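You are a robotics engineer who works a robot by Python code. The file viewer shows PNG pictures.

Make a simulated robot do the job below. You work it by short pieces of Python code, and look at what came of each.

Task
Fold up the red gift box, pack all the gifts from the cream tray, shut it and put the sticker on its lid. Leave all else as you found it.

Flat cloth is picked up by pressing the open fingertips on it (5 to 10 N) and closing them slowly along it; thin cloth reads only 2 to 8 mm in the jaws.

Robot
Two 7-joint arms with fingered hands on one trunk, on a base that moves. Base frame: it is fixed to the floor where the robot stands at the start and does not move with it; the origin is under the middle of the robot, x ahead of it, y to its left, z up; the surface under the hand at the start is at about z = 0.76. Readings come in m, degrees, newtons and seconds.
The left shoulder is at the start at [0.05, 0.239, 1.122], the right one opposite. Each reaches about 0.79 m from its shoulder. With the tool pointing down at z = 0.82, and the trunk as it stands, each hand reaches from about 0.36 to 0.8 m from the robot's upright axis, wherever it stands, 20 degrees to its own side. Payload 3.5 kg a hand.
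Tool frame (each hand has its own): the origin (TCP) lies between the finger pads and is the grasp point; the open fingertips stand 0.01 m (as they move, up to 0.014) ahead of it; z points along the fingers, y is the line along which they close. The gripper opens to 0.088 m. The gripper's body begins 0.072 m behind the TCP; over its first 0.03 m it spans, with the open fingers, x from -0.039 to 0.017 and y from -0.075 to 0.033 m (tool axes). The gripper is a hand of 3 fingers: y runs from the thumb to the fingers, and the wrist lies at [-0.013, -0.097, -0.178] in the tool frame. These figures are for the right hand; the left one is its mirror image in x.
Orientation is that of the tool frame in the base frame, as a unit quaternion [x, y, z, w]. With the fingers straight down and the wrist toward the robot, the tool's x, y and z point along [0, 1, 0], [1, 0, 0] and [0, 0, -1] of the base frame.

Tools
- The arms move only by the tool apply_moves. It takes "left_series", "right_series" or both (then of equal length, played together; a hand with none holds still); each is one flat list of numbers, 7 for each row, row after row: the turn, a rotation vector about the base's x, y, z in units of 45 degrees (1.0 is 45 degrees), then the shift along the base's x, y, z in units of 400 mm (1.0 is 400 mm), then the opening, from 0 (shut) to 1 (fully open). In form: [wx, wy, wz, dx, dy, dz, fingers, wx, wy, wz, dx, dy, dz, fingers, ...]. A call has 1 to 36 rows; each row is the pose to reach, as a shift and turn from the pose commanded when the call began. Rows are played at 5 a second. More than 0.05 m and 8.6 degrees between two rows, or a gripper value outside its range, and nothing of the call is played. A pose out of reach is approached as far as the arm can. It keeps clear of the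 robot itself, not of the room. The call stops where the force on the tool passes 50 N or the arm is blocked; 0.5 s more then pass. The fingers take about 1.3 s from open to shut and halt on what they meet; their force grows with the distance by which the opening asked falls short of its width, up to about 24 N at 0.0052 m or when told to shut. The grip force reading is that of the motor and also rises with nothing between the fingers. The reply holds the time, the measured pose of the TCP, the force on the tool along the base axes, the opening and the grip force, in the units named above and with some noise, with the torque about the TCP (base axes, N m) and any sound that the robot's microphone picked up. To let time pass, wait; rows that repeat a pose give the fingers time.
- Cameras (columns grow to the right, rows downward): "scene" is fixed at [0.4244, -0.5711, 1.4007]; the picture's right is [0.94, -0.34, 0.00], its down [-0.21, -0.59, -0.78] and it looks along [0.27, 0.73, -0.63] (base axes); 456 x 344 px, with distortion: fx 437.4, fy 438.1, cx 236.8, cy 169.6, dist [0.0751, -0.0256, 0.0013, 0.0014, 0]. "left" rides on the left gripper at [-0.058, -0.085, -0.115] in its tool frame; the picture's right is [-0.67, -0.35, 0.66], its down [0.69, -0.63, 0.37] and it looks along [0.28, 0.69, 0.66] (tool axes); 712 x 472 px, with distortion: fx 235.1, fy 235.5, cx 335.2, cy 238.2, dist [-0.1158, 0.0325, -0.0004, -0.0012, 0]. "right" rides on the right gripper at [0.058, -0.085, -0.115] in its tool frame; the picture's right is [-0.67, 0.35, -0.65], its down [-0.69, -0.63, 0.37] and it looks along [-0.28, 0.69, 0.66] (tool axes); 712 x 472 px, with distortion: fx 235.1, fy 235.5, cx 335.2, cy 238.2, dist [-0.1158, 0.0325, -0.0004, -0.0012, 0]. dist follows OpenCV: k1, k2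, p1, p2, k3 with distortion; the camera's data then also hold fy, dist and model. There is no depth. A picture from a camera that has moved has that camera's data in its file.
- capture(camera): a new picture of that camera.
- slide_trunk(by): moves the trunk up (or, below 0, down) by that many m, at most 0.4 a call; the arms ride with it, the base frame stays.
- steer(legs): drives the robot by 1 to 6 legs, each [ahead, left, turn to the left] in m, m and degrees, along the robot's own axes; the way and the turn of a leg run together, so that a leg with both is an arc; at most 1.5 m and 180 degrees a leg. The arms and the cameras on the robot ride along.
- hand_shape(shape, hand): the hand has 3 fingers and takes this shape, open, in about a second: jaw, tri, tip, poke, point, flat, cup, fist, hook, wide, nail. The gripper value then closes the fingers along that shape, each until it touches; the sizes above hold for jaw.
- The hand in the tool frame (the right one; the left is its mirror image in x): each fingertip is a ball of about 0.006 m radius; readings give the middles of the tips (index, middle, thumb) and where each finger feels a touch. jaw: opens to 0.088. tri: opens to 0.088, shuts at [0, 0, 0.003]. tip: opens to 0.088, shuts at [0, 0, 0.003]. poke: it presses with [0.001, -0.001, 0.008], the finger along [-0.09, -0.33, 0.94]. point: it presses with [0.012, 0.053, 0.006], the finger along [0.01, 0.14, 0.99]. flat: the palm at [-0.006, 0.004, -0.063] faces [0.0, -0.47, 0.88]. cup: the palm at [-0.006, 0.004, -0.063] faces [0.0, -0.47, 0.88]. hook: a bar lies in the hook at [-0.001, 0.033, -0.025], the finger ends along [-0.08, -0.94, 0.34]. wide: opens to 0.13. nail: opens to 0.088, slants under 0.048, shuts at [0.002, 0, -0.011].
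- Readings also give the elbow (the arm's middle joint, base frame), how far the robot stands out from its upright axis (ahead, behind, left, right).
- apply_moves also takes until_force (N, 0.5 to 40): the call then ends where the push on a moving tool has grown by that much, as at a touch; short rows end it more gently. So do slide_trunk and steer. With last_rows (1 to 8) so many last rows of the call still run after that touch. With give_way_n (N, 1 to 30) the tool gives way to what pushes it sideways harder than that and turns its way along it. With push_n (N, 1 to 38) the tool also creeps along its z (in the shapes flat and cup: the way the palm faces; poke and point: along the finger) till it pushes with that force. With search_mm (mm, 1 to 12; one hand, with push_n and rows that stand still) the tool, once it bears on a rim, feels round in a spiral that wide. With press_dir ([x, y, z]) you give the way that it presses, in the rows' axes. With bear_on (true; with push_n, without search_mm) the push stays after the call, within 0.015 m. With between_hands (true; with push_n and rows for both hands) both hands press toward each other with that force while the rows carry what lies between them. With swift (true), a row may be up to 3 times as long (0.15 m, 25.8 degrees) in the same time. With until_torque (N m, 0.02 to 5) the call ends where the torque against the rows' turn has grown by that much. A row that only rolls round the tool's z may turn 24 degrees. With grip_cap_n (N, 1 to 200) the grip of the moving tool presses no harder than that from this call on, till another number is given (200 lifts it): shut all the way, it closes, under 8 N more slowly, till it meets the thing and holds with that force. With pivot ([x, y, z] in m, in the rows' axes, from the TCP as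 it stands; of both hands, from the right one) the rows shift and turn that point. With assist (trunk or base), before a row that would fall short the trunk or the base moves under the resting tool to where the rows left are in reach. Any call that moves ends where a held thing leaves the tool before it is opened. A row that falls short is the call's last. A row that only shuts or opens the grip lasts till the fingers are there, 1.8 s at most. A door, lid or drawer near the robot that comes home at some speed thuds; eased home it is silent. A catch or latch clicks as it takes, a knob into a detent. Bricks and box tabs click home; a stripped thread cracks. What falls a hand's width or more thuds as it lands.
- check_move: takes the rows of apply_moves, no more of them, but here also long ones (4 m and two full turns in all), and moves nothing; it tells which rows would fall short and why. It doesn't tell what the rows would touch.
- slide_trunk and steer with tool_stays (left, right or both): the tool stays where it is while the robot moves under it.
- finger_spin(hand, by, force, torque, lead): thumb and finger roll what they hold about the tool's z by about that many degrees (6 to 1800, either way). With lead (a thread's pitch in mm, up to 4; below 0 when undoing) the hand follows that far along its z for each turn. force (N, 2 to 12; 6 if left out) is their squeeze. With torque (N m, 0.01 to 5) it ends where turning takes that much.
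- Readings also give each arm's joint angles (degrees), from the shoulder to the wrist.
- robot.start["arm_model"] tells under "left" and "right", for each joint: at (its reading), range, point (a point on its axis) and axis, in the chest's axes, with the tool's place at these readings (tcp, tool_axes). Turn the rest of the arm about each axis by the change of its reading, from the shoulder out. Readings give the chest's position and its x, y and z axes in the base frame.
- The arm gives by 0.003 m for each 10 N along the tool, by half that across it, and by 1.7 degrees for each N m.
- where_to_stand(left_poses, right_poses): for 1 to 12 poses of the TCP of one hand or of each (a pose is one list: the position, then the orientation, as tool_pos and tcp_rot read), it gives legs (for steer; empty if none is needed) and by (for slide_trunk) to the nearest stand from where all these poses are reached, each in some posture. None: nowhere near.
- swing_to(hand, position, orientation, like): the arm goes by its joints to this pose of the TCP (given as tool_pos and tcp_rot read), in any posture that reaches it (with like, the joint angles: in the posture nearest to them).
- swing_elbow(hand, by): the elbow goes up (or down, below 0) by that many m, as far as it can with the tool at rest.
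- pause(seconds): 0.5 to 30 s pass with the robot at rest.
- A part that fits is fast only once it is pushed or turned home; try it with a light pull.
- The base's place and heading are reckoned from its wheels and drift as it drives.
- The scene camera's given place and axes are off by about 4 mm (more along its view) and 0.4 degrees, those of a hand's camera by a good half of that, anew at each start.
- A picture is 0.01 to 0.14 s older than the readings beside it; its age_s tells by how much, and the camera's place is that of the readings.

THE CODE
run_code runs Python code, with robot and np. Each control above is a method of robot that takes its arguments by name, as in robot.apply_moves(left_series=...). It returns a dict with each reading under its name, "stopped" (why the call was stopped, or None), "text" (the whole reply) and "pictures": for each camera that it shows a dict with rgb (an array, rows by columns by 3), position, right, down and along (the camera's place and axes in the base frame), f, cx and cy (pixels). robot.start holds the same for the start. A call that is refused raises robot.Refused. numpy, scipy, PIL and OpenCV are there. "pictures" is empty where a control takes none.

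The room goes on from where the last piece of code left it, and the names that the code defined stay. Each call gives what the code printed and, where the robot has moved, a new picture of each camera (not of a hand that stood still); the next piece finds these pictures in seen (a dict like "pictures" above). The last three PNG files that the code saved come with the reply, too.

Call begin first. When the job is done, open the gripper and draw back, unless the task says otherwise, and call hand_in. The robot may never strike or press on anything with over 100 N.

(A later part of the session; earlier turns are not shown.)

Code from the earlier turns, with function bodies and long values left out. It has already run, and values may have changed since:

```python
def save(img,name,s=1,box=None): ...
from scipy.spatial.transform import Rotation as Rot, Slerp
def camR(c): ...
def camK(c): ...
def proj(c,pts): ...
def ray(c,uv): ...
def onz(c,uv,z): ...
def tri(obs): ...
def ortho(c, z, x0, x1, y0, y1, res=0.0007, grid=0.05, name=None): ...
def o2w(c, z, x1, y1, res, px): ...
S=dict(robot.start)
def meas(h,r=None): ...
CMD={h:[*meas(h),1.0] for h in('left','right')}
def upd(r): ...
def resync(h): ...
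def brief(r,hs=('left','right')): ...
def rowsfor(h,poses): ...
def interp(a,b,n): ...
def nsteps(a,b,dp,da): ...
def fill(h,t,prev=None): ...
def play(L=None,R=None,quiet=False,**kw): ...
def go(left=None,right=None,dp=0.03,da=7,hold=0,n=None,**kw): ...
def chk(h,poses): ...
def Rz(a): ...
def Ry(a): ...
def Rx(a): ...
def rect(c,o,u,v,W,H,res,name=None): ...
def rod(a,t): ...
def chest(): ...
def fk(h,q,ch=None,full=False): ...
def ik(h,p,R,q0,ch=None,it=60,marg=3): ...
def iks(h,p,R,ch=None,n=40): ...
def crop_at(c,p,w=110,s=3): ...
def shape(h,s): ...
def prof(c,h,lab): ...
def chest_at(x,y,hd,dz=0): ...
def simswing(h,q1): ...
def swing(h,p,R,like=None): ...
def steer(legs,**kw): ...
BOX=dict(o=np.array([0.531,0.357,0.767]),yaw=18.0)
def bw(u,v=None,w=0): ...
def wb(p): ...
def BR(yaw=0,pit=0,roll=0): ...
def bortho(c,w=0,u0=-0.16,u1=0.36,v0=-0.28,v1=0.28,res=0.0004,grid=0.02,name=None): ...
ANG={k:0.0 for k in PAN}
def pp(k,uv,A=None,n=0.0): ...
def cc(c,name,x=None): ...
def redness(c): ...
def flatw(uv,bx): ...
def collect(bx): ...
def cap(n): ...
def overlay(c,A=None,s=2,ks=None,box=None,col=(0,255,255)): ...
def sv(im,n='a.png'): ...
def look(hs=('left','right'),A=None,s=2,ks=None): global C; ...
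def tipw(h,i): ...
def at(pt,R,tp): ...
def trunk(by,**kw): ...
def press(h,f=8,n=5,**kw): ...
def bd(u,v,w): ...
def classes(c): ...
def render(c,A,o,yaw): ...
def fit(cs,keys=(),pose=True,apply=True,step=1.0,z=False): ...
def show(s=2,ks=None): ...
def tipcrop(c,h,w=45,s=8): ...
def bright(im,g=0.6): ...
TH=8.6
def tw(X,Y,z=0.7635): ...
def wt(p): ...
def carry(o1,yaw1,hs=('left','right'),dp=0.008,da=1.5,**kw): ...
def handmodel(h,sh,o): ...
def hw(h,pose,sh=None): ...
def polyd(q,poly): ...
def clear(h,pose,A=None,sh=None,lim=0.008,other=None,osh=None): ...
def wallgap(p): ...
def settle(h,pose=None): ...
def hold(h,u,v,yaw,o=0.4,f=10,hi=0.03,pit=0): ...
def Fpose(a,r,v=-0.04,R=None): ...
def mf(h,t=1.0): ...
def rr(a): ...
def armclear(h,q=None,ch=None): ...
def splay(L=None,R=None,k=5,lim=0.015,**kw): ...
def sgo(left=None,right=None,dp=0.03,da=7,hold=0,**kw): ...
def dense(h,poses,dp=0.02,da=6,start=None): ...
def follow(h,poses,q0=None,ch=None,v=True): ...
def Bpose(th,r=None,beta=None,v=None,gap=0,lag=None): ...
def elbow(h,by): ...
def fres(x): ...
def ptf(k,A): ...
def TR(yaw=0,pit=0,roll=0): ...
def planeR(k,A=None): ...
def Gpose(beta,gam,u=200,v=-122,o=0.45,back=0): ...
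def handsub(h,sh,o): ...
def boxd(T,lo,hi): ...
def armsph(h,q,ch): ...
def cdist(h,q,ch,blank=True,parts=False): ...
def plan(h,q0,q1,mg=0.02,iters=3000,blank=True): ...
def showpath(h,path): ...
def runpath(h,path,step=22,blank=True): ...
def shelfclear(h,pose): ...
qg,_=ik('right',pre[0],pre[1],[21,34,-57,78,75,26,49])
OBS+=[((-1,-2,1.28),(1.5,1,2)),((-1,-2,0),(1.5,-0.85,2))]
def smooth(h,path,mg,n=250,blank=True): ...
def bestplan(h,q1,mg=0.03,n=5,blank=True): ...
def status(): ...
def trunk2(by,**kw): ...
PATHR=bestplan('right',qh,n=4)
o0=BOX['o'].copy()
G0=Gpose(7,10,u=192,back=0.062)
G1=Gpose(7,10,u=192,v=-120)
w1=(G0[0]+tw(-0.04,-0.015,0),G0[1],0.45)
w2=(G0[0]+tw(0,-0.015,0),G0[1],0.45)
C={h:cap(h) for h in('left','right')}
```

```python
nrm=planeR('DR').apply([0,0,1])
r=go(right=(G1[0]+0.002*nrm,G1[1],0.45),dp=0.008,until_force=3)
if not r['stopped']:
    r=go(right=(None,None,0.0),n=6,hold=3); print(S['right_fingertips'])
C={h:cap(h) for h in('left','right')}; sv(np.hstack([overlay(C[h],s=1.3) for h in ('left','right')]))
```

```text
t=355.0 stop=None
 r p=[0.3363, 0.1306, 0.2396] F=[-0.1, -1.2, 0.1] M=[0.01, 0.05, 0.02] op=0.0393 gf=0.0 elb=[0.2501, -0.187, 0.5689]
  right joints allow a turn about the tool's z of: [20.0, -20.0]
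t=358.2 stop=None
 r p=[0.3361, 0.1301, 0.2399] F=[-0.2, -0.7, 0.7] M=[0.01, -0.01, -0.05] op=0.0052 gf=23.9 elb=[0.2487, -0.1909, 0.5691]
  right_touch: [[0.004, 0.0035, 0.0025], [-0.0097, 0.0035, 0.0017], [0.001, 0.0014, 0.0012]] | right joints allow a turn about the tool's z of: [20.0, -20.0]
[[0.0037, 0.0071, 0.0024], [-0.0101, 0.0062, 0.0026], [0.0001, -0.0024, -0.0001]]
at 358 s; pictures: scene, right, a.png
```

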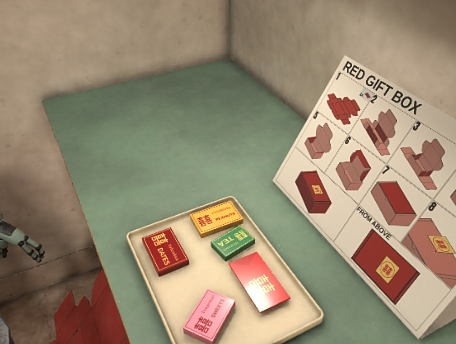

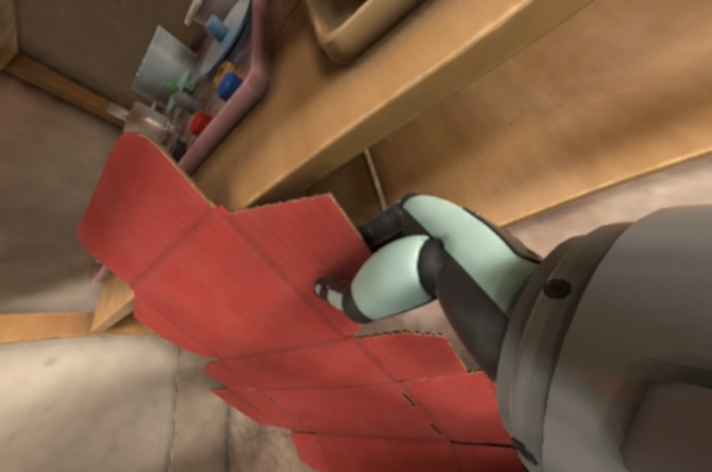

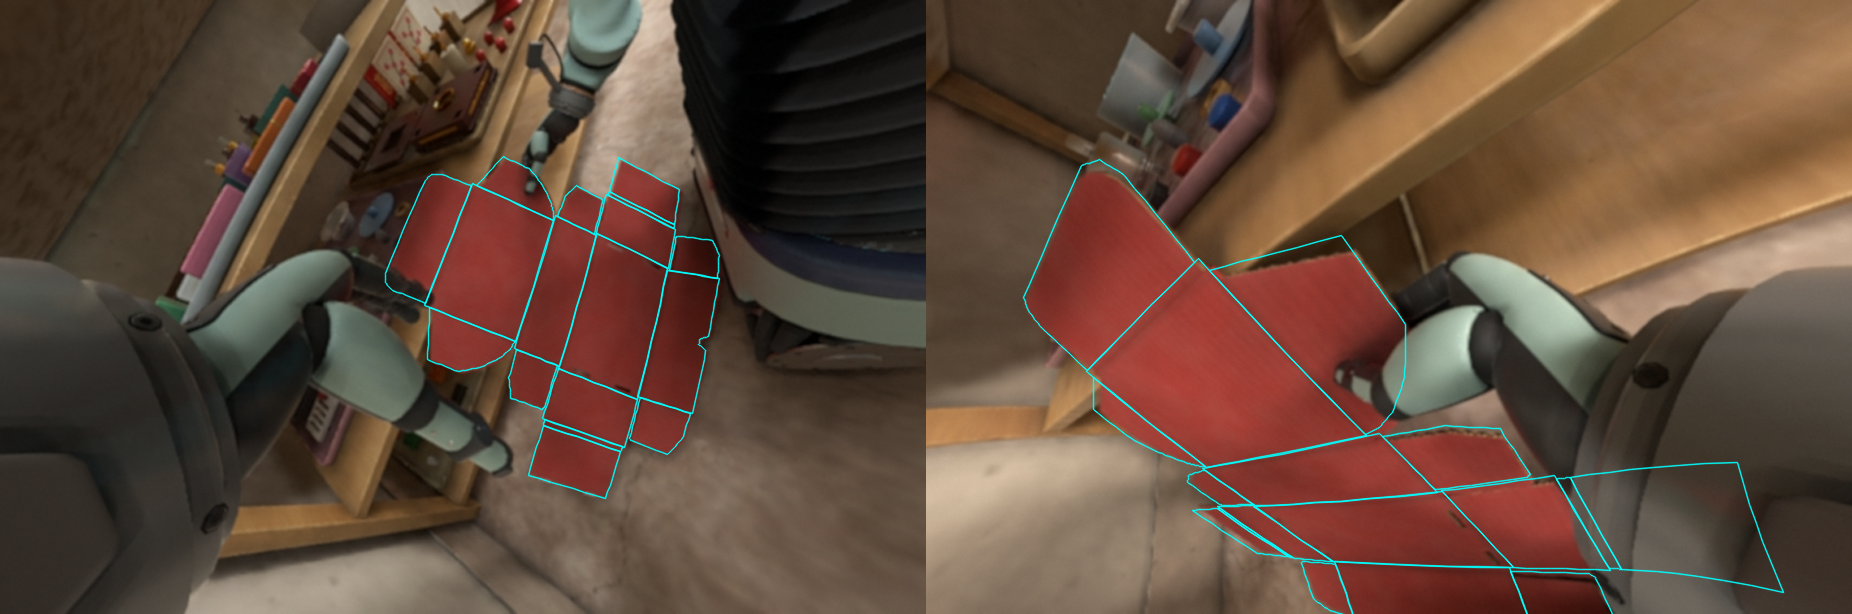

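```python
def rigid(h,c,ax,ang,shift=(0,0,0),dp=0.008,da=2.0):
    p,Q,o=CMD[h]; ax=np.array(ax,float); shift=np.array(shift,float)
    n=int(max((np.radians(abs(ang))*np.linalg.norm(np.cross(p-c,ax))+np.linalg.norm(shift))/dp,abs(ang)/da))+1
    return n,lambda s:(c+Rot.from_rotvec(ax*np.radians(ang*s)).apply(p-c)+shift*s,Rot.from_rotvec(ax*np.radians(ang*s))*Q,o)
def moveblank(c,ang,shift=(0,0,0),hs=('right',),dp=0.008,**kw):
    ax=bd(0,-1,0); F={h:rigid(h,c,ax,ang,shift,dp) for h in hs}; n=max(f[0] for f in F.values())
    X={h:[F[h][1](i/n) for i in range(1,n+1)] for h in hs}
    print('to',{h:wt(X[h][-1][0]).round(3) for h in hs})
    r=play(X.get('left'),X.get('right'),**kw)
    if not r['stopped']:
        BOX['o']=c+Rot.from_rotvec(ax*np.radians(ang)).apply(BOX['o']-c)+np.array(shift); ANG['tilt']+=ang
    return r
foot=bw(pp('F',(-141,0))); print(wt(foot))
moveblank(foot,13,until_force=6); status()
C={h:cap(h) for h in('left','right')}; fit(list(C.values()),['tilt','roll','DR'],z=True,step=0.5); sv(np.hstack([overlay(C[h],s=1.3) for h in ('left','right')]))
LSIDE=Rot.from_matrix(np.array([[-1,0,0],[0,0,-1],[0,-1,0.]]).T)
def GposeL(beta,gam,u=195,v=120,o=0.45,back=0):
    R=planeR('DL')*Rz(-beta)*Rx(gam)*LSIDE
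    return (bw(pp('DL',(u,v),None,-1.5))-R.apply([0,0,back+0.003]),R,o)
for beta in(10,20,30,40):
    for gam in(0,10,20):
        g=GposeL(beta,gam); so=iks('left',g[0],g[1],n=20)
        print(beta,gam,[(round(m_),q.round().astype(int).tolist(),round(cdist('left',q,chest(),False),3)) for m_,q,pts in so[:2]])
```

```text
[0.122334   0.20077472 0.01065494]
to {'right': array([0.293, 0.079, 0.285])}
t=361.9 stop=None
 r p=[0.2794, 0.1209, 0.2843] F=[0.0, -0.9, 0.2] M=[0.03, -0.01, -0.02] op=0.005 gf=23.7 elb=[0.2123, -0.227, 0.5715]
  right_touch: [[0.0052, 0.0032, 0.0024], [-0.0083, 0.0028, 0.002], [-0.0002, 0.0006, 0.0001]] | right joints allow a turn about the tool's z of: [0.0, -20.0]
left [0.2   0.36  0.447] [ -1.  48.  -1. 125.  76. -60. -20.] {'unit': 0.112, 'wall': 0.105, 'floor': 0.44, 'base': 0.216, 'torso': 0.244, 'blank': 0.076}
right [0.294 0.078 0.284] [ 28.  20. -66.  62.  62.  49.  45.] {'unit': 0.043, 'wall': 0.531, 'floor': 0.263, 'base': -0.007, 'torso': 0.071, 'blank': -0.01}
fit [0.1782 0.2297 0.1079] 9.13 {'tilt': 64.4, 'roll': -0.8, 'DR': -3.8} gain 988
10 0 []
10 10 [(16, [51, 31, -81, 18, -143, -76, -31], np.float64(0.018)), (16, [53, 31, -95, 18, -128, -78, -32], np.float64(0.018))]
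10 20 [(42, [51, 42, -92, 44, -120, -58, -56], np.float64(0.022)), (41, [51, 42, -93, 43, 29, 59, 92], np.float64(0.022))]
20 0 []
20 10 [(40, [52, 43, -83, 42, 1, 55, 106], np.float64(0.016)), (39, [39, 36, -40, 41, -51, 58, 125], np.float64(0.016))]
20 20 [(52, [43, 46, -70, 54, 8, 40, 100], np.float64(0.019)), (47, [54, 47, -96, 54, -117, -48, -72], np.float64(0.019))]
30 0 [(39, [46, 39, -50, 41, -59, 60, 130], np.float64(0.008)), (29, [48, 6, 56, 41, 65, -103, -5], np.float64(0.008))]
30 10 [(53, [52, 49, -80, 55, -2, 39, 109], np.float64(0.013)), (31, [67, 46, -116, 54, -115, -48, -70], np.float64(0.013))]
30 20 [(61, [48, 51, -78, 63, 24, 30, 87], np.float64(0.017)), (38, [29, 39, -34, 62, -56, 34, 134], np.float64(0.017))]
40 0 [(50, [38, 34, -25, 54, 114, -62, -2], np.float64(0.006)), (36, [42, 41, -42, 54, 128, -52, -7], np.float64(0.006))]
40 10 [(52, [29, 29, -12, 63, 102, -56, -3], np.float64(0.01)), (48, [32, 38, -30, 63, 116, -44, -8], np.float64(0.01))]
40 20 [(57, [39, 50, -59, 70, -16, 16, 115], np.float64(0.016)), (54, [57, 54, -93, 70, 55, 25, 59], np.float64(0.015))]
at 362 s; pictures: scene, right, a.png
```

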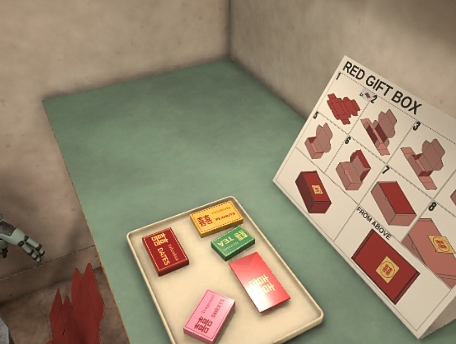

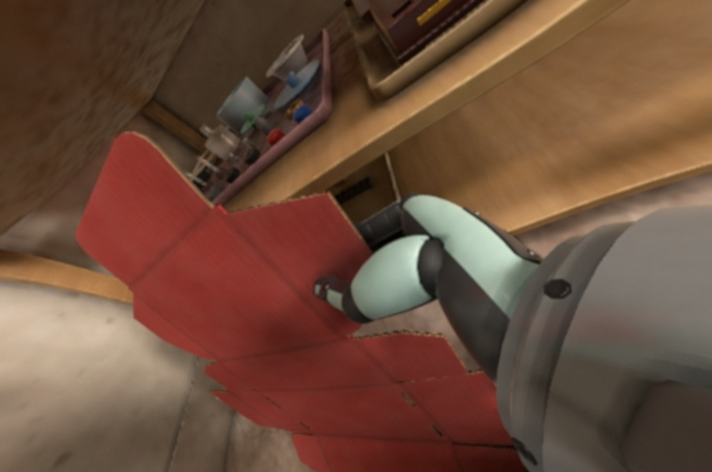

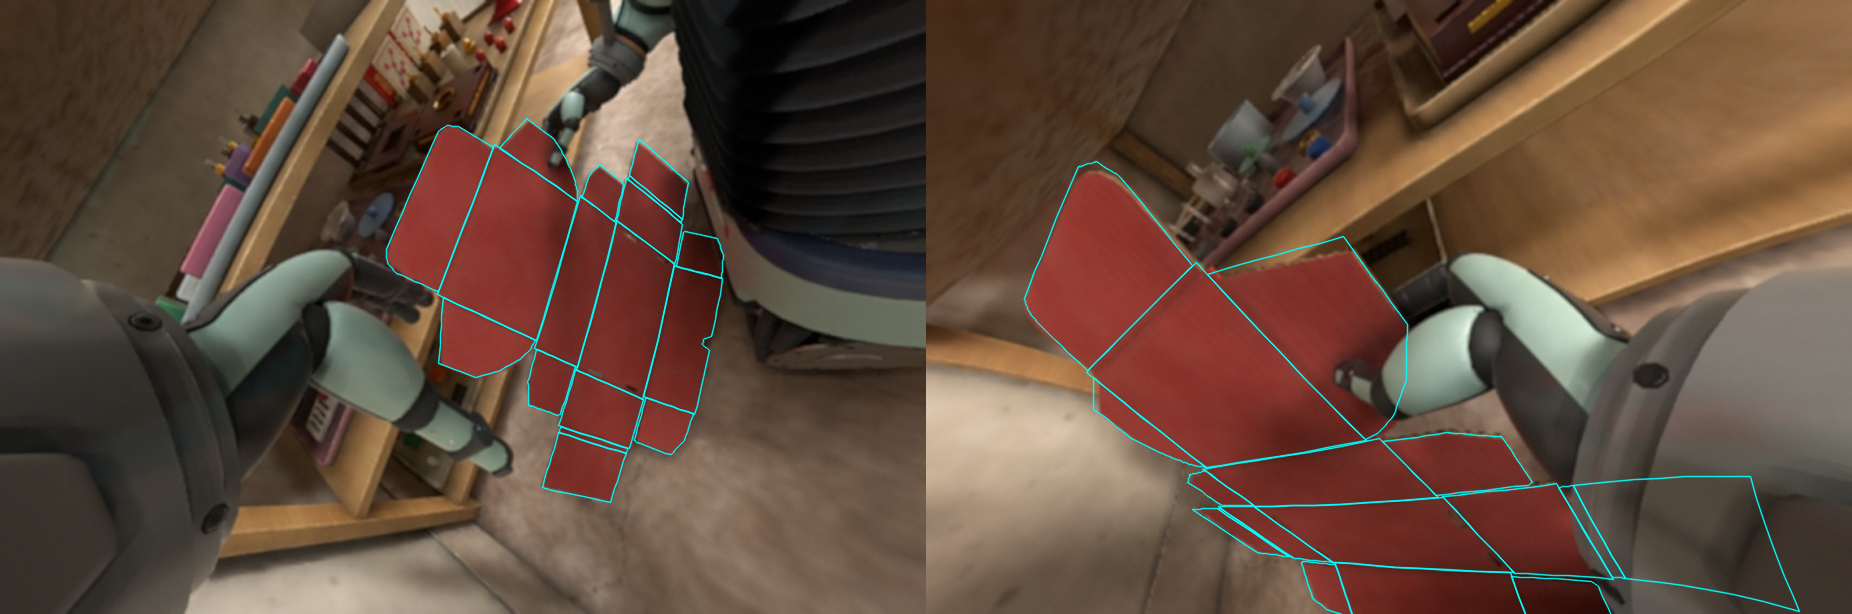

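```python
OBS[0]=((0.385,-0.55,0.0),(1.0,0.62,0.73)); OBS.append(((0.372,-0.55,0.72),(1.0,0.62,0.765)))
go(left=(None,None,0.45),quiet=True,hold=2)
L0=GposeL(20,12,u=202,v=124,back=0.075); L1=GposeL(20,12,u=202,v=124)
for g in(L0,L1): print(wt(g[0]).round(3),{k:v for k,v in clear('left',g,lim=0.012).items() if 'table' not in k},shelfclear('left',g))
so=iks('left',L0[0],L0[1],n=80); so=[(cdist('left',q,chest()),m_,q) for m_,q,_ in so]; so.sort(key=lambda x:-min(x[0],0.03)-x[1]/2000)
for c,m_,q in so[:10]: print(round(m_),q.round(),cdist('left',q,chest(),parts=True))
```

```text
[0.294 0.397 0.32 ] {'WALL': 18} [0.205, 0.045, 0.141]
[0.297 0.328 0.291] {} [0.176, 0.041, 0.15]
41 [  59.   51. -101.   43.   16.   64.  100.] {'unit': 0.039, 'wall': 0.021, 'floor': 0.294, 'base': 0.232, 'torso': 0.296, 'blank': 0.015}
41 [ 59.  51. -99.  43.  15.  63. 101.] {'unit': 0.039, 'wall': 0.021, 'floor': 0.294, 'base': 0.232, 'torso': 0.295, 'blank': 0.015}
41 [  61.   51. -106.   43.   21.   65.   98.] {'unit': 0.039, 'wall': 0.021, 'floor': 0.294, 'base': 0.232, 'torso': 0.296, 'blank': 0.015}
41 [ 43.  47. -52.  43. -34.  61. 121.] {'unit': 0.039, 'wall': 0.021, 'floor': 0.294, 'base': 0.232, 'torso': 0.276, 'blank': 0.015}
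41 [ 40.  44. -39.  43. -50.  64. 125.] {'unit': 0.039, 'wall': 0.021, 'floor': 0.294, 'base': 0.232, 'torso': 0.266, 'blank': 0.015}
40 [ 38.  42. -32.  42. -57.  65. 127.] {'unit': 0.039, 'wall': 0.021, 'floor': 0.294, 'base': 0.232, 'torso': 0.26, 'blank': 0.015}
40 [ 38.  42. -32.  42. -58.  65. 127.] {'unit': 0.039, 'wall': 0.021, 'floor': 0.294, 'base': 0.232, 'torso': 0.259, 'blank': 0.015}
40 [ 37.  39. -23.  42. -69.  68. 129.] {'unit': 0.039, 'wall': 0.021, 'floor': 0.294, 'base': 0.232, 'torso': 0.249, 'blank': 0.015}
40 [ 37.  41. -27.  42. -63.  67. 128.] {'unit': 0.039, 'wall': 0.021, 'floor': 0.294, 'base': 0.232, 'torso': 0.254, 'blank': 0.015}
40 [ 35.  27.  11.  42. 119. -83.  -3.] {'unit': 0.039, 'wall': 0.021, 'floor': 0.294, 'base': 0.232, 'torso': 0.211, 'blank': 0.015}
at 364 s; pictures: scene, left
```

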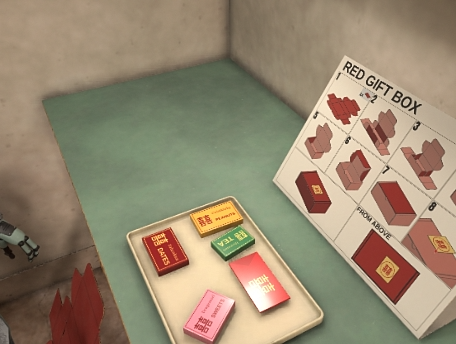

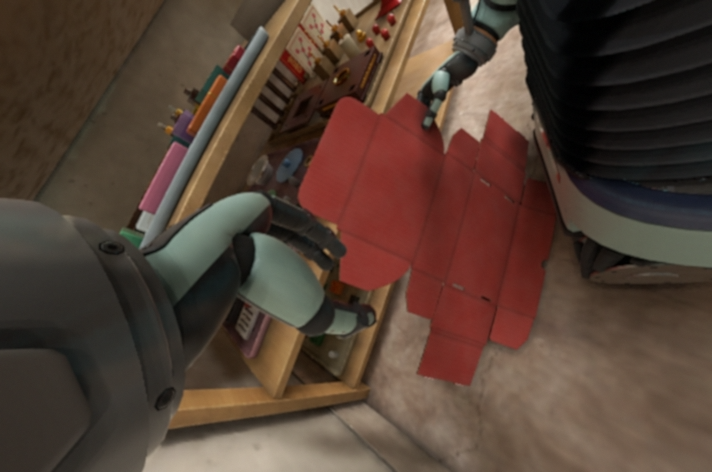

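```python
ql,_=ik('left',L0[0],L0[1],[35,30,0,42,119,-78,-3]); print(ql.round(),cdist('left',ql,chest(),parts=True))
PATHL=bestplan('left',ql,0.02,4); showpath('left',PATHL)
```

```text
[ 35.  30.   4.  42. 124. -80.  -5.] {'unit': 0.039, 'wall': 0.021, 'floor': 0.294, 'base': 0.232, 'torso': 0.218, 'blank': 0.015}
0 [107]
[ 11  42   1  98  92 -67 -15] tcp [0.22 0.41 0.38] elb [-0.1   0.43  0.64] {'unit': 0.102, 'wall': 0.066, 'floor': 0.366, 'base': 0.218, 'torso': 0.241, 'blank': 0.045}
[ 23  36   2  70 108 -73 -10] tcp [0.25 0.42 0.34] elb [-0.04  0.42  0.62] {'unit': 0.072, 'wall': 0.021, 'floor': 0.318, 'base': 0.224, 'torso': 0.227, 'blank': 0.036}
[ 35  30   4  42 124 -80  -5] tcp [0.29 0.4  0.32] elb [0.03 0.4  0.6 ] {'unit': 0.039, 'wall': 0.021, 'floor': 0.294, 'base': 0.232, 'torso': 0.218, 'blank': 0.015}
at 364 s; pictures: none, as the robot has not moved
```

```python
qm_=PATHL[0]+(PATHL[1]-PATHL[0])*0.6; p_,R_=fk('left',qm_); qm_,_=ik('left',p_+tw(0,-0.015,0.01),Rot.from_matrix(R_),qm_)
runpath('left',[PATHL[0],qm_,ql],step=14)
go(left=L0,dp=0.005,quiet=True,hold=1); status()
C={h:cap(h) for h in('left','right')}; fit(list(C.values()),['tilt','roll','DL'],z=True,step=0.5); sv(np.hstack([overlay(C[h],s=1.3) for h in ('left','right')]))
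```

```text
t=368.9 stop=None
 l p=[0.2313, 0.4361, 0.3181] F=[0.1, 0.6, 0.5] M=[-0.01, 0.02, 0.0] op=0.0399 gf=0.0 elb=[-0.0354, 0.4035, 0.5988]
  right_touch: [[0.0049, 0.0034, 0.0019], [-0.009, 0.0034, 0.0017], [0.0002, -0.0004, 0.0011]]
[34.5, 30.0, 3.4, 43.5, 124.7, -79.1, -4.3] {'unit': 0.04, 'wall': 0.023, 'floor': 0.294, 'base': 0.231, 'torso': 0.217, 'blank': 0.014}
left [0.292 0.396 0.32 ] [ 34.  30.   3.  45. 124. -79.  -4.] {'unit': 0.04, 'wall': 0.023, 'floor': 0.296, 'base': 0.231, 'torso': 0.217, 'blank': 0.015}
right [0.294 0.078 0.284] [ 28.  20. -66.  62.  62.  49.  45.] {'unit': 0.057, 'wall': 0.532, 'floor': 0.261, 'base': -0.008, 'torso': 0.071, 'blank': -0.01}
fit [0.177  0.2271 0.1085] 10.03 {'tilt': 63.3, 'roll': -3.0, 'DL': 0.5} gain 2609
at 369 s; pictures: scene, left, a.png
```

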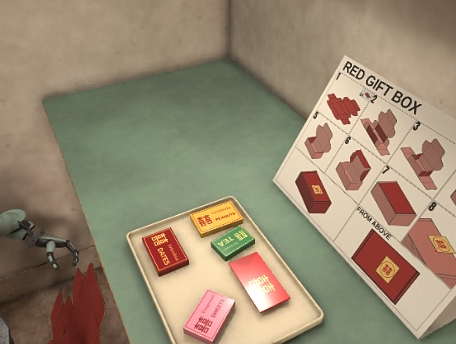

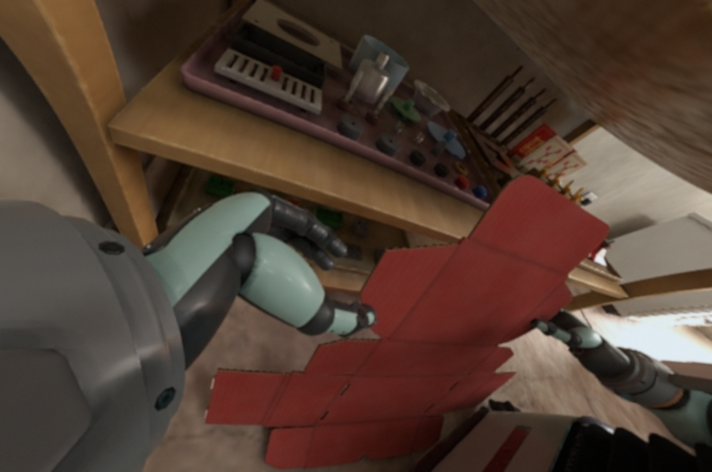

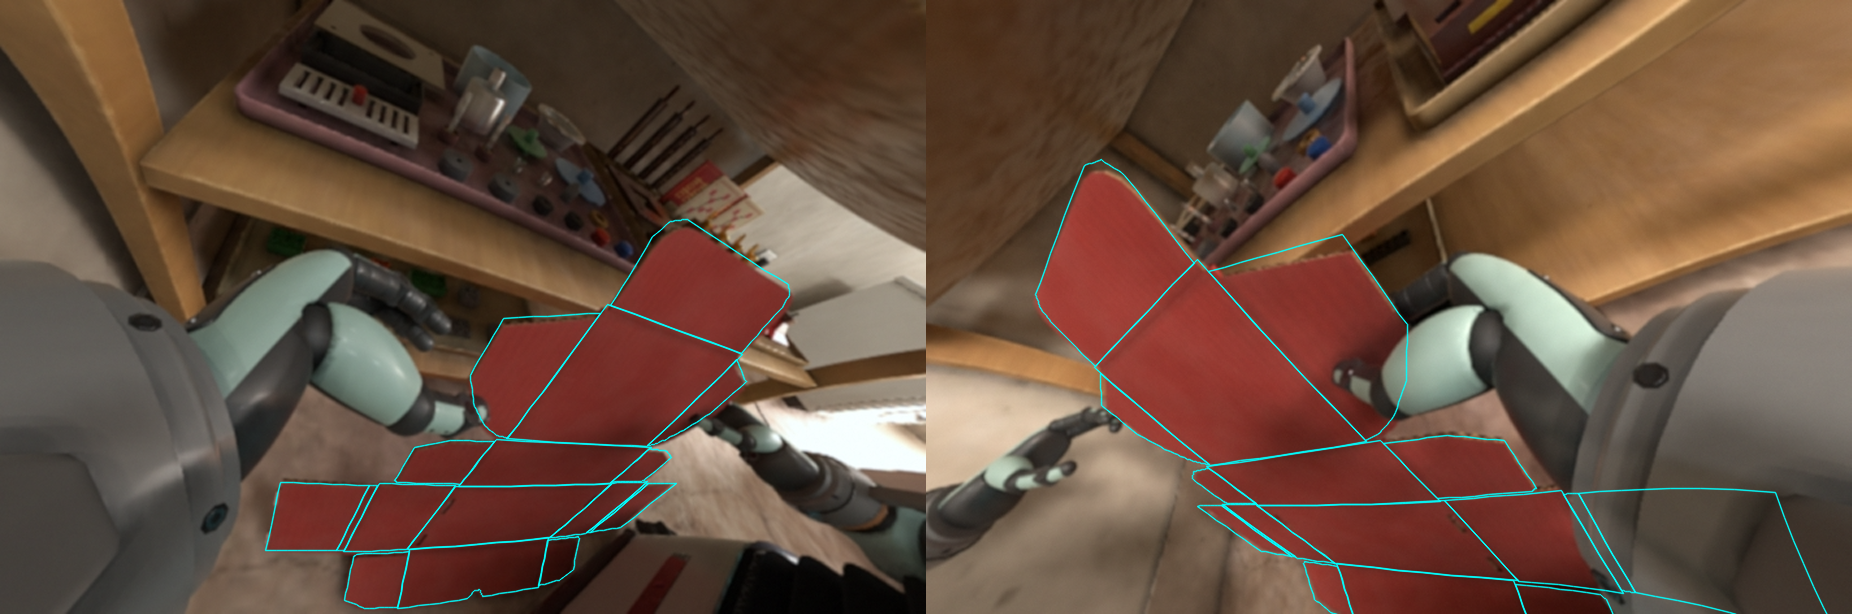

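```python
L1=GposeL(20,12,u=202,v=124); nrm=planeR('DL').apply([0,0,1]); d=L1[1].apply([0,0,1]); d-=nrm*(d@nrm); d/=np.linalg.norm(d)
Lw=(L1[0]-0.06*d+0.002*nrm,L1[1],0.45); print(wt(Lw[0]).round(3),wt(L1[0]).round(3))
r=play(L=dense('left',[Lw,(L1[0]+0.001*nrm,L1[1],0.45)],dp=0.008),until_force=3)
C={h:cap(h) for h in('left','right')}; sv(np.hstack([overlay(C[h],s=1.3) for h in ('left','right')]))
if not r['stopped']:
    r=go(left=(None,None,0.0),n=6,hold=3); print(S['left_fingertips']); brief(r,['right'])
```

```text
[0.309 0.384 0.306] [0.301 0.327 0.288]
t=373.2 stop=None
 l p=[0.2477, 0.367, 0.2892] F=[-1.3, 0.7, -0.1] M=[0.0, -0.02, 0.02] op=0.0399 gf=0.1 elb=[-0.0333, 0.3676, 0.5822]
  right_touch: [[0.0043, 0.003, 0.0014], [-0.0091, 0.0025, 0.0011], [-0.0001, -0.0008, 0.0004]] | left joints allow a turn about the tool's z of: [10.0, -110.0]
t=376.8 stop=None
 l p=[0.2476, 0.3669, 0.2891] F=[0.3, -0.2, 0.3] M=[0.0, 0.03, -0.01] op=0.0009 gf=23.7 elb=[-0.0333, 0.3676, 0.5822]
  left_touch: [[-0.0046, 0.0014, 0.0012], [0.0074, 0.0017, 0.0025], [-0.0014, -0.0007, 0.0016]] | right_touch: [[0.0042, 0.0028, 0.0017], [-0.009, 0.0035, 0.0007], [0.0001, 0.0003, 0.001]] | left joints allow a turn about the tool's z of: [10.0, -110.0]
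[[-0.0054, 0.0047, 0.0031], [0.0069, 0.0055, 0.0033], [-0.0008, -0.0053, 0.0021]]
t=376.8 stop=None
 r p=[0.2794, 0.1211, 0.2842] F=[-0.3, 1.2, 0.3] M=[0.02, -0.04, -0.01] op=0.0056 gf=23.8 elb=[0.2147, -0.2318, 0.57]
  left_touch: [[-0.0046, 0.0014, 0.0012], [0.0074, 0.0017, 0.0025], [-0.0014, -0.0007, 0.0016]] | right_touch: [[0.0042, 0.0028, 0.0017], [-0.009, 0.0035, 0.0007], [0.0001, 0.0003, 0.001]] | left joints allow a turn about the tool's z of: [10.0, -110.0]
at 377 s; pictures: scene, left, a.png
```

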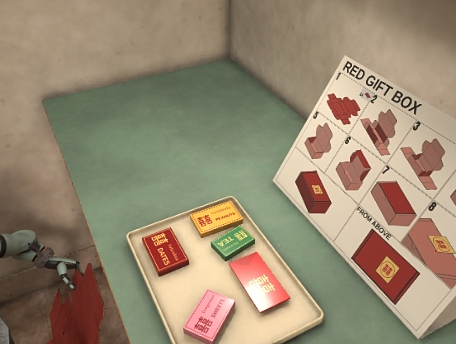

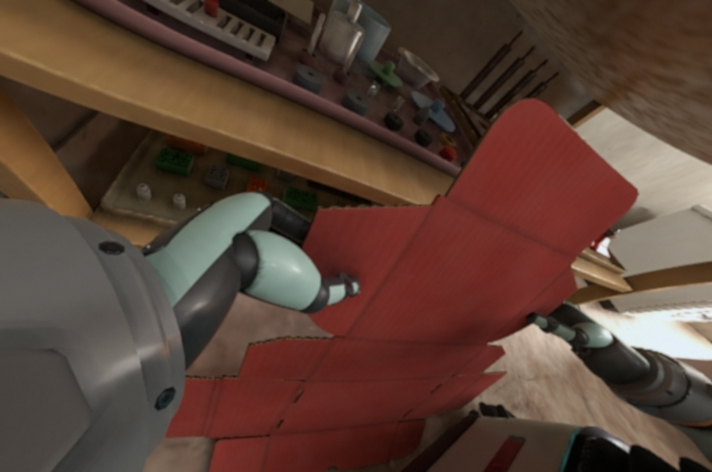

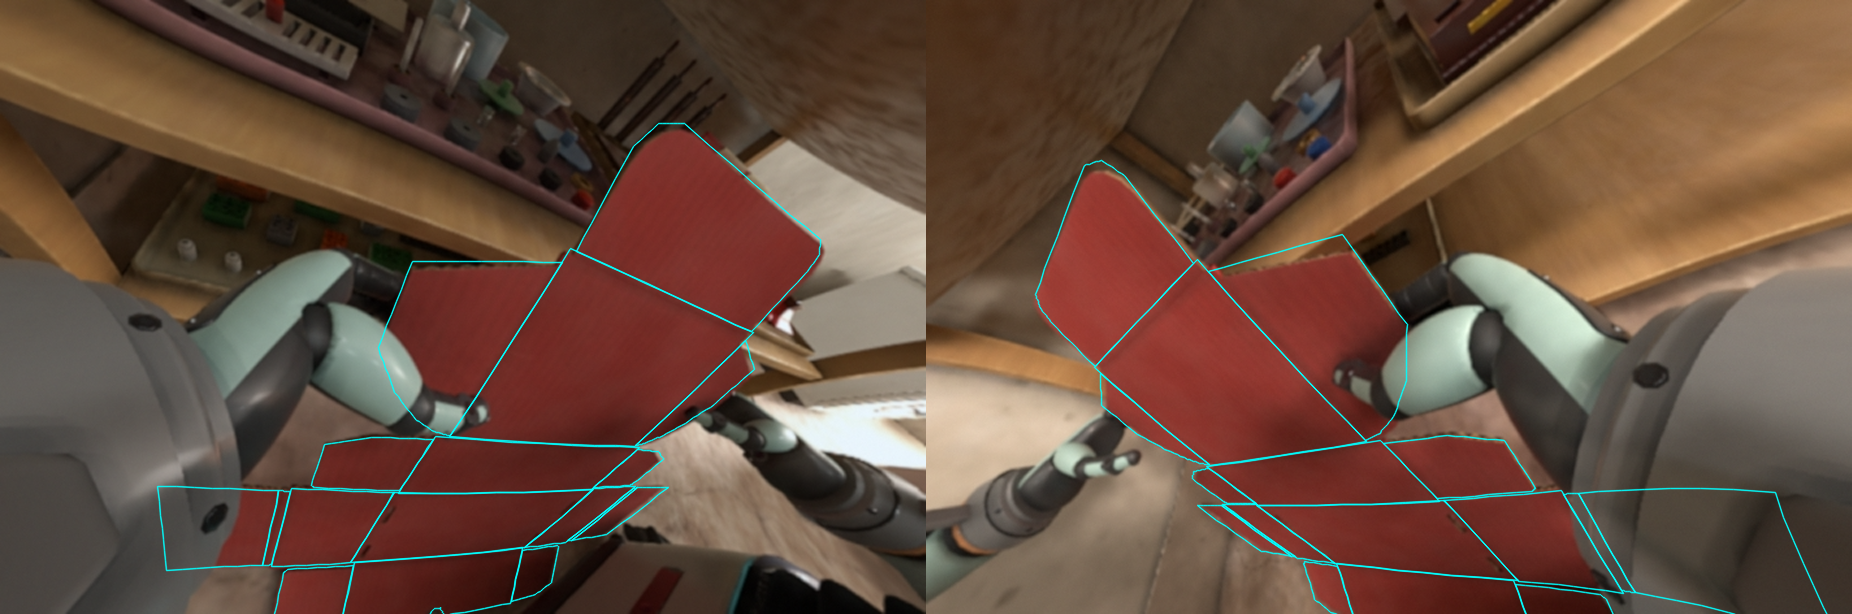

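```python
resync('left'); resync('right')
def bpose(): return BOX['o'].copy(),Rz(BOX['yaw'])*Ry(-ANG['tilt'])*Rx(ANG['roll'])
o_,Q_=bpose()
GR={h:(Q_.inv().apply(CMD[h][0]-o_),Q_.inv()*CMD[h][1]) for h in('left','right')}; print({h:GR[h][0].round(3) for h in GR})
def setb(o,Q):
    BOX['o']=np.array(o,float); e=Q.as_euler('ZYX',degrees=True); BOX['yaw'],ANG['tilt'],ANG['roll']=e[0],-e[1],e[2]
def b_from_hands():
    for h in GR: resync(h)
    Qs=[CMD[h][1]*GR[h][1].inv() for h in GR]; Q=Rot.concatenate(Qs).mean()
    o=np.mean([CMD[h][0]-Q.apply(GR[h][0]) for h in GR],0); setb(o,Q)
    print('blank',wt(o).round(3),round(BOX['yaw']-TH,1),round(ANG['tilt'],1),round(ANG['roll'],1),'grip dist',round(np.linalg.norm(CMD['left'][0]-CMD['right'][0]),4))
GM=(GR['left'][0]+GR['right'][0])/2
def brows(targets,dp=0.015,da=3):
    "targets: list of (grip midpoint world, blank rotation)"
    o,Q=bpose(); prev=(o+Q.apply(GM),Q,0); X={h:[] for h in GR}; rel={h:(Q.inv().apply(CMD[h][0]-prev[0]),Q.inv()*CMD[h][1]) for h in GR}
    for m,Q1 in targets:
        t=(np.array(m,float),Q1,0)
        for p,R,_ in interp(prev,t,nsteps(prev,t,dp,da)):
            for h in GR: X[h].append((p+R.apply(rel[h][0]),R*rel[h][1],0.0))
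        prev=t
    return X
def bchk(X):
    n=len(X['left']); idx=sorted(set(np.linspace(0,n-1,min(n,30)).round().astype(int)))
    r=robot.check_move(left_series=rowsfor('left',[X['left'][i] for i in idx]),right_series=rowsfor('right',[X['right'][i] for i in idx]))
    t=[l for l in r['text'].split('\n') if 'fingertips at' not in l]; print(t); return 'every row is in reach' in r['text'] and len(t)==1
def bgo(targets,k=4,**kw):
    X=brows(targets,**kw)
    if not bchk(X): raise RuntimeError('reach')
    for i in range(0,len(X['left']),k):
        r=play(X['left'][i:i+k],X['right'][i:i+k],quiet=True)
        c={h:cdist(h,S[h+'_joint angles'],chest(),False,True) for h in GR}
        if r['stopped'] or min(min(v['unit'],v['wall']) for v in c.values())<0.006 or min(S[h+'_finger_force'] for h in GR)<15:
            print(c); brief(r); b_from_hands(); raise RuntimeError('halt')
    brief(r); b_from_hands(); print(c, S['left_joint angles'],S['right_joint angles'])
def BQ(tilt,yaw=0,roll=0): return Rz(TH+yaw)*Ry(-tilt)*Rx(roll)
m0=o_+Q_.apply(GM); print(wt(m0))
bgo([(m0+tw(0,0,0.035),Q_),(m0+tw(0,0,0.06),BQ(72))],dp=0.008,da=2)
```

```text
{'left': array([0.203, 0.125, 0.004]), 'right': array([ 0.194, -0.122, -0.001])}
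[0.29702393 0.20185399 0.28665   ]
["right hand would fall short: row 1, 2, 3, 4, 5, 6, 7, 8, 9, 10 (row 1: the arm would meet the robot's body; short by 0.006 m and 0.0 degrees; no clear posture reaches the last pose from here; it does with the base 0.071 m ahead and 0.071 to the left; it does with the tool turned by [4.0, 2.0, 14.0] degrees about the base axes; with assist the robot looks for a place from which the rows are in reach)"]
Traceback (most recent call last):
  File "code75", line 38, in <module>
    bgo([(m0+tw(0,0,0.035),Q_),(m0+tw(0,0,0.06),BQ(72))],dp=0.008,da=2)
    ~~~^^^^^^^^^^^^^^^^^^^^^^^^^^^^^^^^^^^^^^^^^^^^^^^^^^^^^^^^^^^^^^^^
  File "code75", line 29, in bgo
    if not bchk(X): raise RuntimeError('reach')
                    ^^^^^^^^^^^^^^^^^^^^^^^^^^^
RuntimeError: reach
at 377 s; pictures: scene
```

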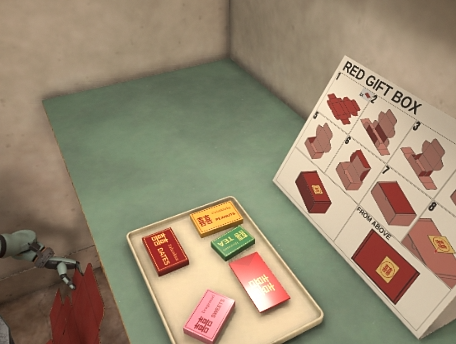

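```python
bgo([(m0+tw(0.025,0.01,0.01),Q_),(m0+tw(0.035,0.015,0.035),BQ(66))],dp=0.006,da=2)
C={h:cap(h) for h in('left','right')}; sv(np.hstack([overlay(C[h],s=1.3) for h in ('left','right')]))
```

```text
['every row is in reach']
t=380.2 stop=None
 l p=[0.2766, 0.3889, 0.325] F=[0.2, -0.8, 0.0] M=[-0.02, -0.05, -0.03] op=0.0 gf=24.3 elb=[-0.0387, 0.3777, 0.5878]
 r p=[0.3127, 0.1425, 0.3169] F=[-0.6, 1.3, 0.3] M=[-0.02, -0.02, -0.02] op=0.0057 gf=24.5 elb=[0.2309, -0.2375, 0.5755]
  left_touch: [[-0.0052, 0.0016, 0.0024], [0.0085, 0.0012, 0.0035], [-0.0002, -0.001, 0.0015]] | right_touch: [[0.004, 0.0026, 0.0021], [-0.0089, 0.0028, 0.0006], [0.0006, 0.0002, 0.0012]] | left joints allow a turn about the tool's z of: [20.0, -110.0] | right joints allow a turn about the tool's z of: [160.0, -40.0]
blank [0.251 0.216 0.139] 0.5 66.0 -0.5 grip dist 0.2492
{'left': {'unit': 0.018, 'wall': 0.081, 'floor': 0.307, 'base': 0.219, 'torso': 0.191}, 'right': {'unit': 0.018, 'wall': 0.517, 'floor': 0.294, 'base': 0.022, 'torso': 0.105}} [32.5, 25.1, 0.6, 54.7, 117.1, -69.0, -0.4] [29.2, 23.0, -61.9, 68.9, 64.9, 43.6, 42.0]
at 380 s; pictures: scene, right, left, a.png
```

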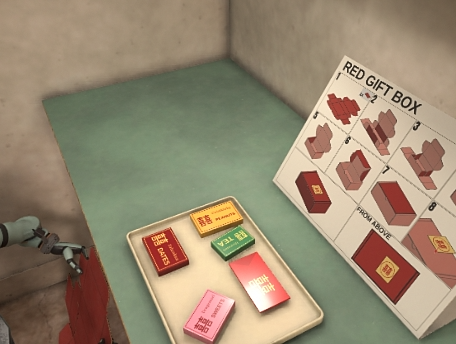

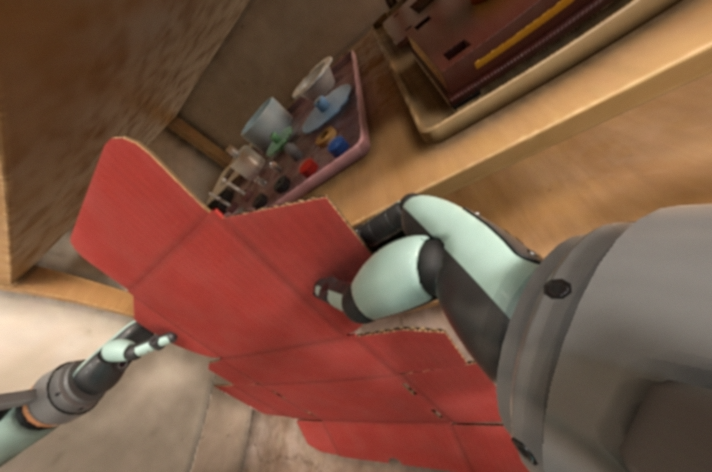

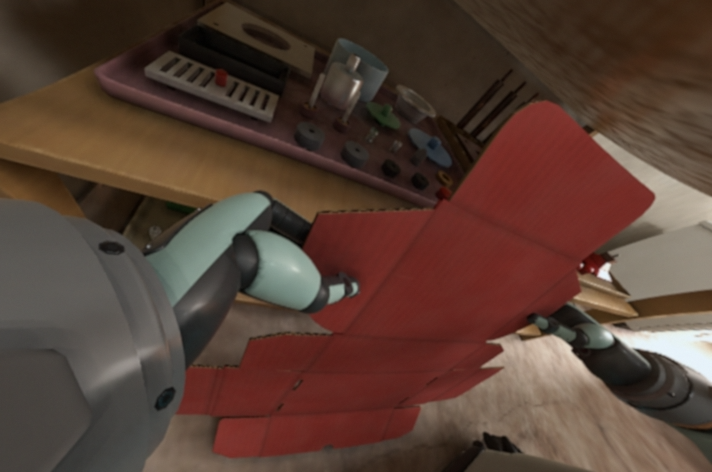

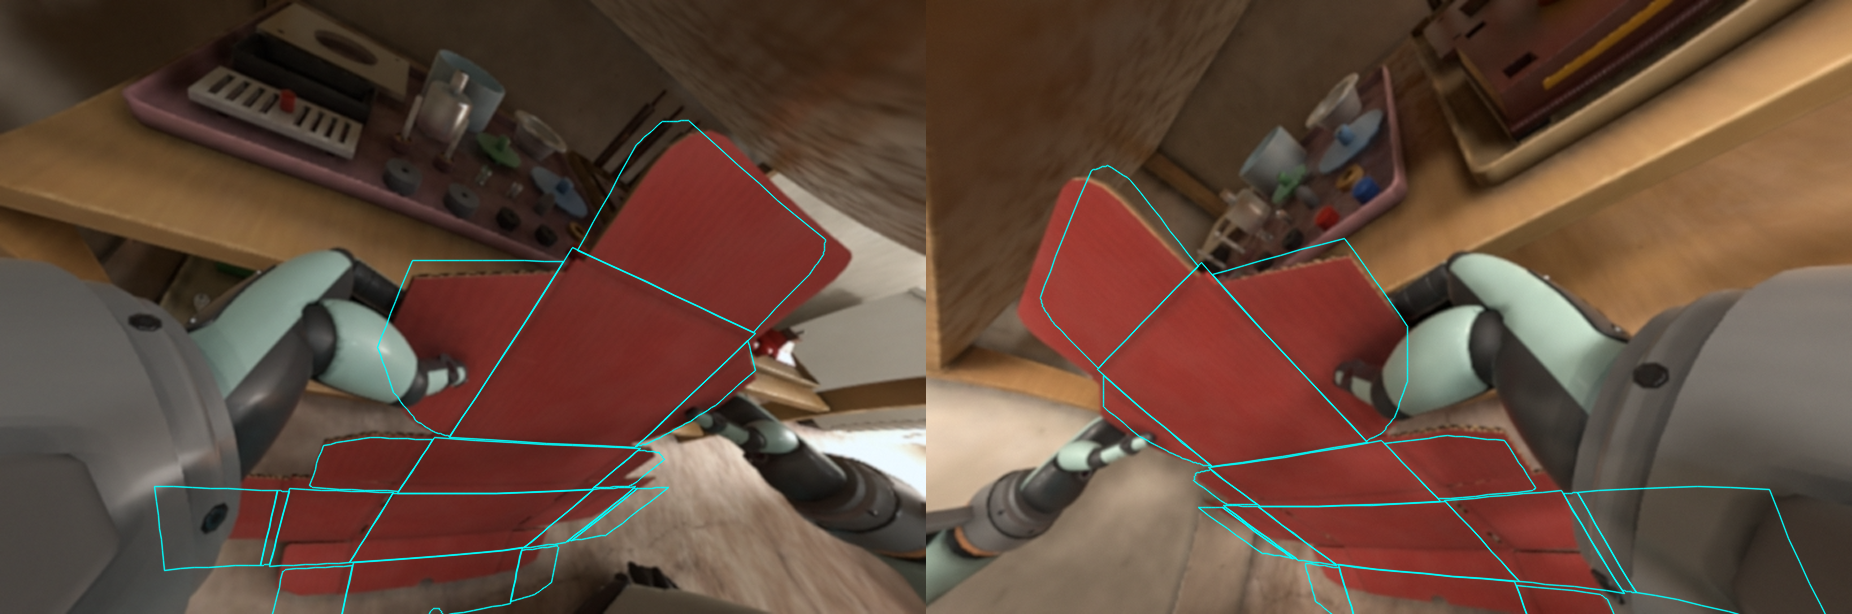

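```python
def drive(dX,dY,dh=0,**kw):
    hd=S['robot x, y, heading'][2]; d=Rz(-hd).apply(tw(dX,dY,0)); legs=[]
    if abs(dX)+abs(dY)>0: legs.append([float(d[0]),float(d[1]),0])
    if dh: legs.append([0,0,float(dh)])
    r=robot.steer(legs=legs,**kw); upd(r); resync('left'); resync('right')
    x,y,hd=S['robot x, y, heading']; print(r['stopped'],'robot',wt([x,y,0]).round(3)[:2],round(hd-TH,1),[l for l in r['text'].split('\n') if not l.startswith(('t:','left','right','trunk','robot','stands','chest'))]); return r
drive(-0.11,0); b_from_hands()
drive(-0.11,0); b_from_hands(); brief(S)
```

```text
None robot [-0.19  -0.022] 18.7 []
blank [0.144 0.217 0.138] 0.2 66.1 -0.0 grip dist 0.2464
None robot [-0.297 -0.021] 18.3 []
blank [0.033 0.217 0.139] 0.1 66.0 -0.0 grip dist 0.2486
t=383.4 stop=None
 l p=[0.0602, 0.3558, 0.3241] F=[0.4, -0.5, -0.3] M=[0.04, -0.03, 0.0] op=0.0 gf=24.1 elb=[-0.2583, 0.3478, 0.5898]
 r p=[0.0977, 0.1101, 0.3177] F=[0.3, 1.3, -0.5] M=[0.0, 0.0, -0.02] op=0.0057 gf=24.5 elb=[0.0146, -0.2701, 0.5753]
  left_touch: [[-0.0048, 0.0003, 0.0016], [0.0088, 0.0017, 0.0026], [0.0005, -0.0012, 0.0017]] | right_touch: [[0.0034, 0.0033, 0.0022], [-0.0099, 0.0027, 0.0015], [-0.0006, 0.0005, 0.0015]]
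at 383 s; pictures: scene, right, left
```

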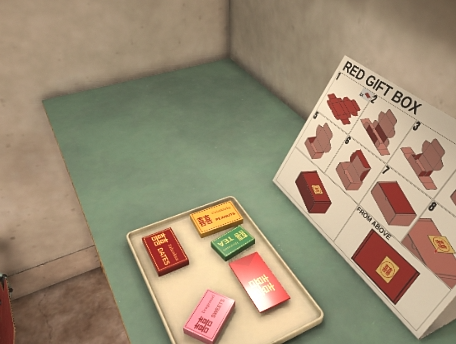

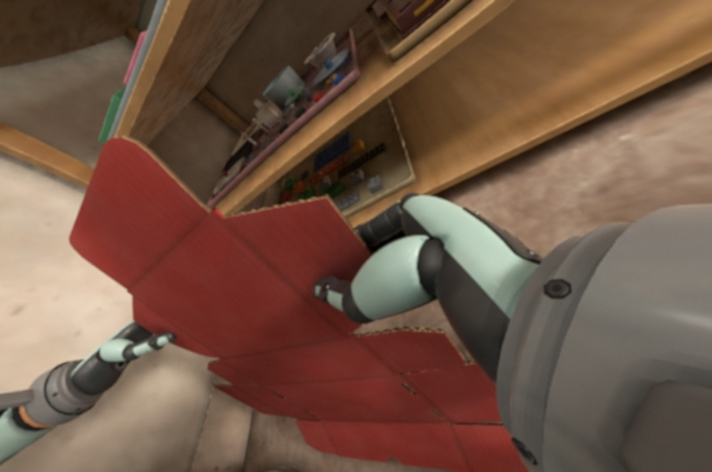

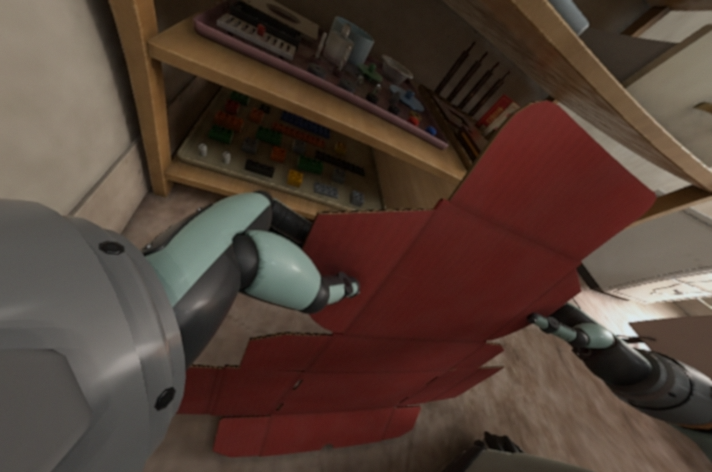

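```python
def gm():
    o,Q=bpose(); return o+Q.apply(GM)
bgo([(tw(0.17,0.20,0.45),BQ(68)),(tw(0.19,0.20,0.55),BQ(70))],dp=0.02)
r=robot.slide_trunk(by=0.09); upd(r); b_from_hands(); print(r['stopped']); status()
r=robot.slide_trunk(by=0.08); upd(r); b_from_hands(); print(r['stopped']); status(); brief(S)
```

```text
['every row is in reach']
t=388.2 stop=None
 l p=[0.1416, 0.3489, 0.5556] F=[-0.6, 2.7, 0.0] M=[0.0, -0.04, 0.02] op=0.0 gf=24.1 elb=[-0.278, 0.4198, 0.6354]
 r p=[0.1784, 0.1047, 0.5469] F=[0.8, -1.8, -1.0] M=[-0.06, -0.01, 0.02] op=0.0058 gf=23.3 elb=[0.0905, -0.359, 0.6371]
  left_touch: [[-0.0043, 0.0008, 0.0023], [0.0099, 0.0018, 0.003], [0.0, -0.0023, 0.0022]] | right_touch: [[0.0043, 0.0031, 0.0007], [-0.0078, 0.0032, 0.0009], [0.0003, 0.0004, 0.0009]] | left joints allow a turn about the tool's z of: [90.0, -120.0] | right joints allow a turn about the tool's z of: [40.0, -260.0]
blank [0.125 0.198 0.364] 0.2 69.8 -0.1 grip dist 0.2471
{'left': {'unit': 0.157, 'wall': 0.089, 'floor': 0.541, 'base': 0.331, 'torso': 0.261}, 'right': {'unit': 0.118, 'wall': 0.534, 'floor': 0.525, 'base': 0.255, 'torso': 0.168}} [32.7, 42.4, -4.2, 100.6, 104.8, -62.1, 47.9] [29.1, 47.7, -49.5, 124.5, 125.2, 45.2, -18.0]
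blank [0.125 0.199 0.451] -0.3 70.1 0.2 grip dist 0.249
None
left [0.192 0.325 0.643] [ 35.  43. -18.  83. 114. -55.  34.] {'unit': 0.157, 'wall': 0.091, 'floor': 0.628, 'base': 0.439, 'torso': 0.26, 'blank': -0.009}
right [0.191 0.076 0.634] [ 31.  46. -58. 111. 121.  42.  -3.] {'unit': 0.119, 'wall': 0.534, 'floor': 0.611, 'base': 0.337, 'torso': 0.175, 'blank': -0.01}
blank [0.125 0.2   0.531] -0.2 69.9 0.3 grip dist 0.2473
None
left [0.192 0.325 0.723] [ 35.  36. -19.  70. 116. -60.  29.] {'unit': 0.144, 'wall': 0.099, 'floor': 0.706, 'base': 0.51, 'torso': 0.236, 'blank': -0.009}
right [0.192 0.078 0.713] [ 30.  43. -61. 102. 121.  38.   3.] {'unit': 0.127, 'wall': 0.534, 'floor': 0.691, 'base': 0.414, 'torso': 0.183, 'blank': -0.01}
t=391.4 stop=None
 l p=[0.1409, 0.3501, 0.7229] F=[0.0, -0.1, -0.4] M=[-0.01, 0.0, -0.01] op=0.0 gf=23.9 elb=[-0.2617, 0.3894, 0.8613]
 r p=[0.1786, 0.1059, 0.7134] F=[-0.5, -0.3, -0.9] M=[-0.01, -0.07, 0.03] op=0.0058 gf=24.1 elb=[0.0697, -0.345, 0.8612]
  left_touch: [[-0.0052, 0.001, 0.0018], [0.0089, 0.0021, 0.003], [0.0004, -0.0016, 0.0023]] | right_touch: [[0.0037, 0.003, 0.001], [-0.0091, 0.003, 0.0006], [0.0007, 0.0009, 0.0011]]
at 391 s; pictures: scene, right, left
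```

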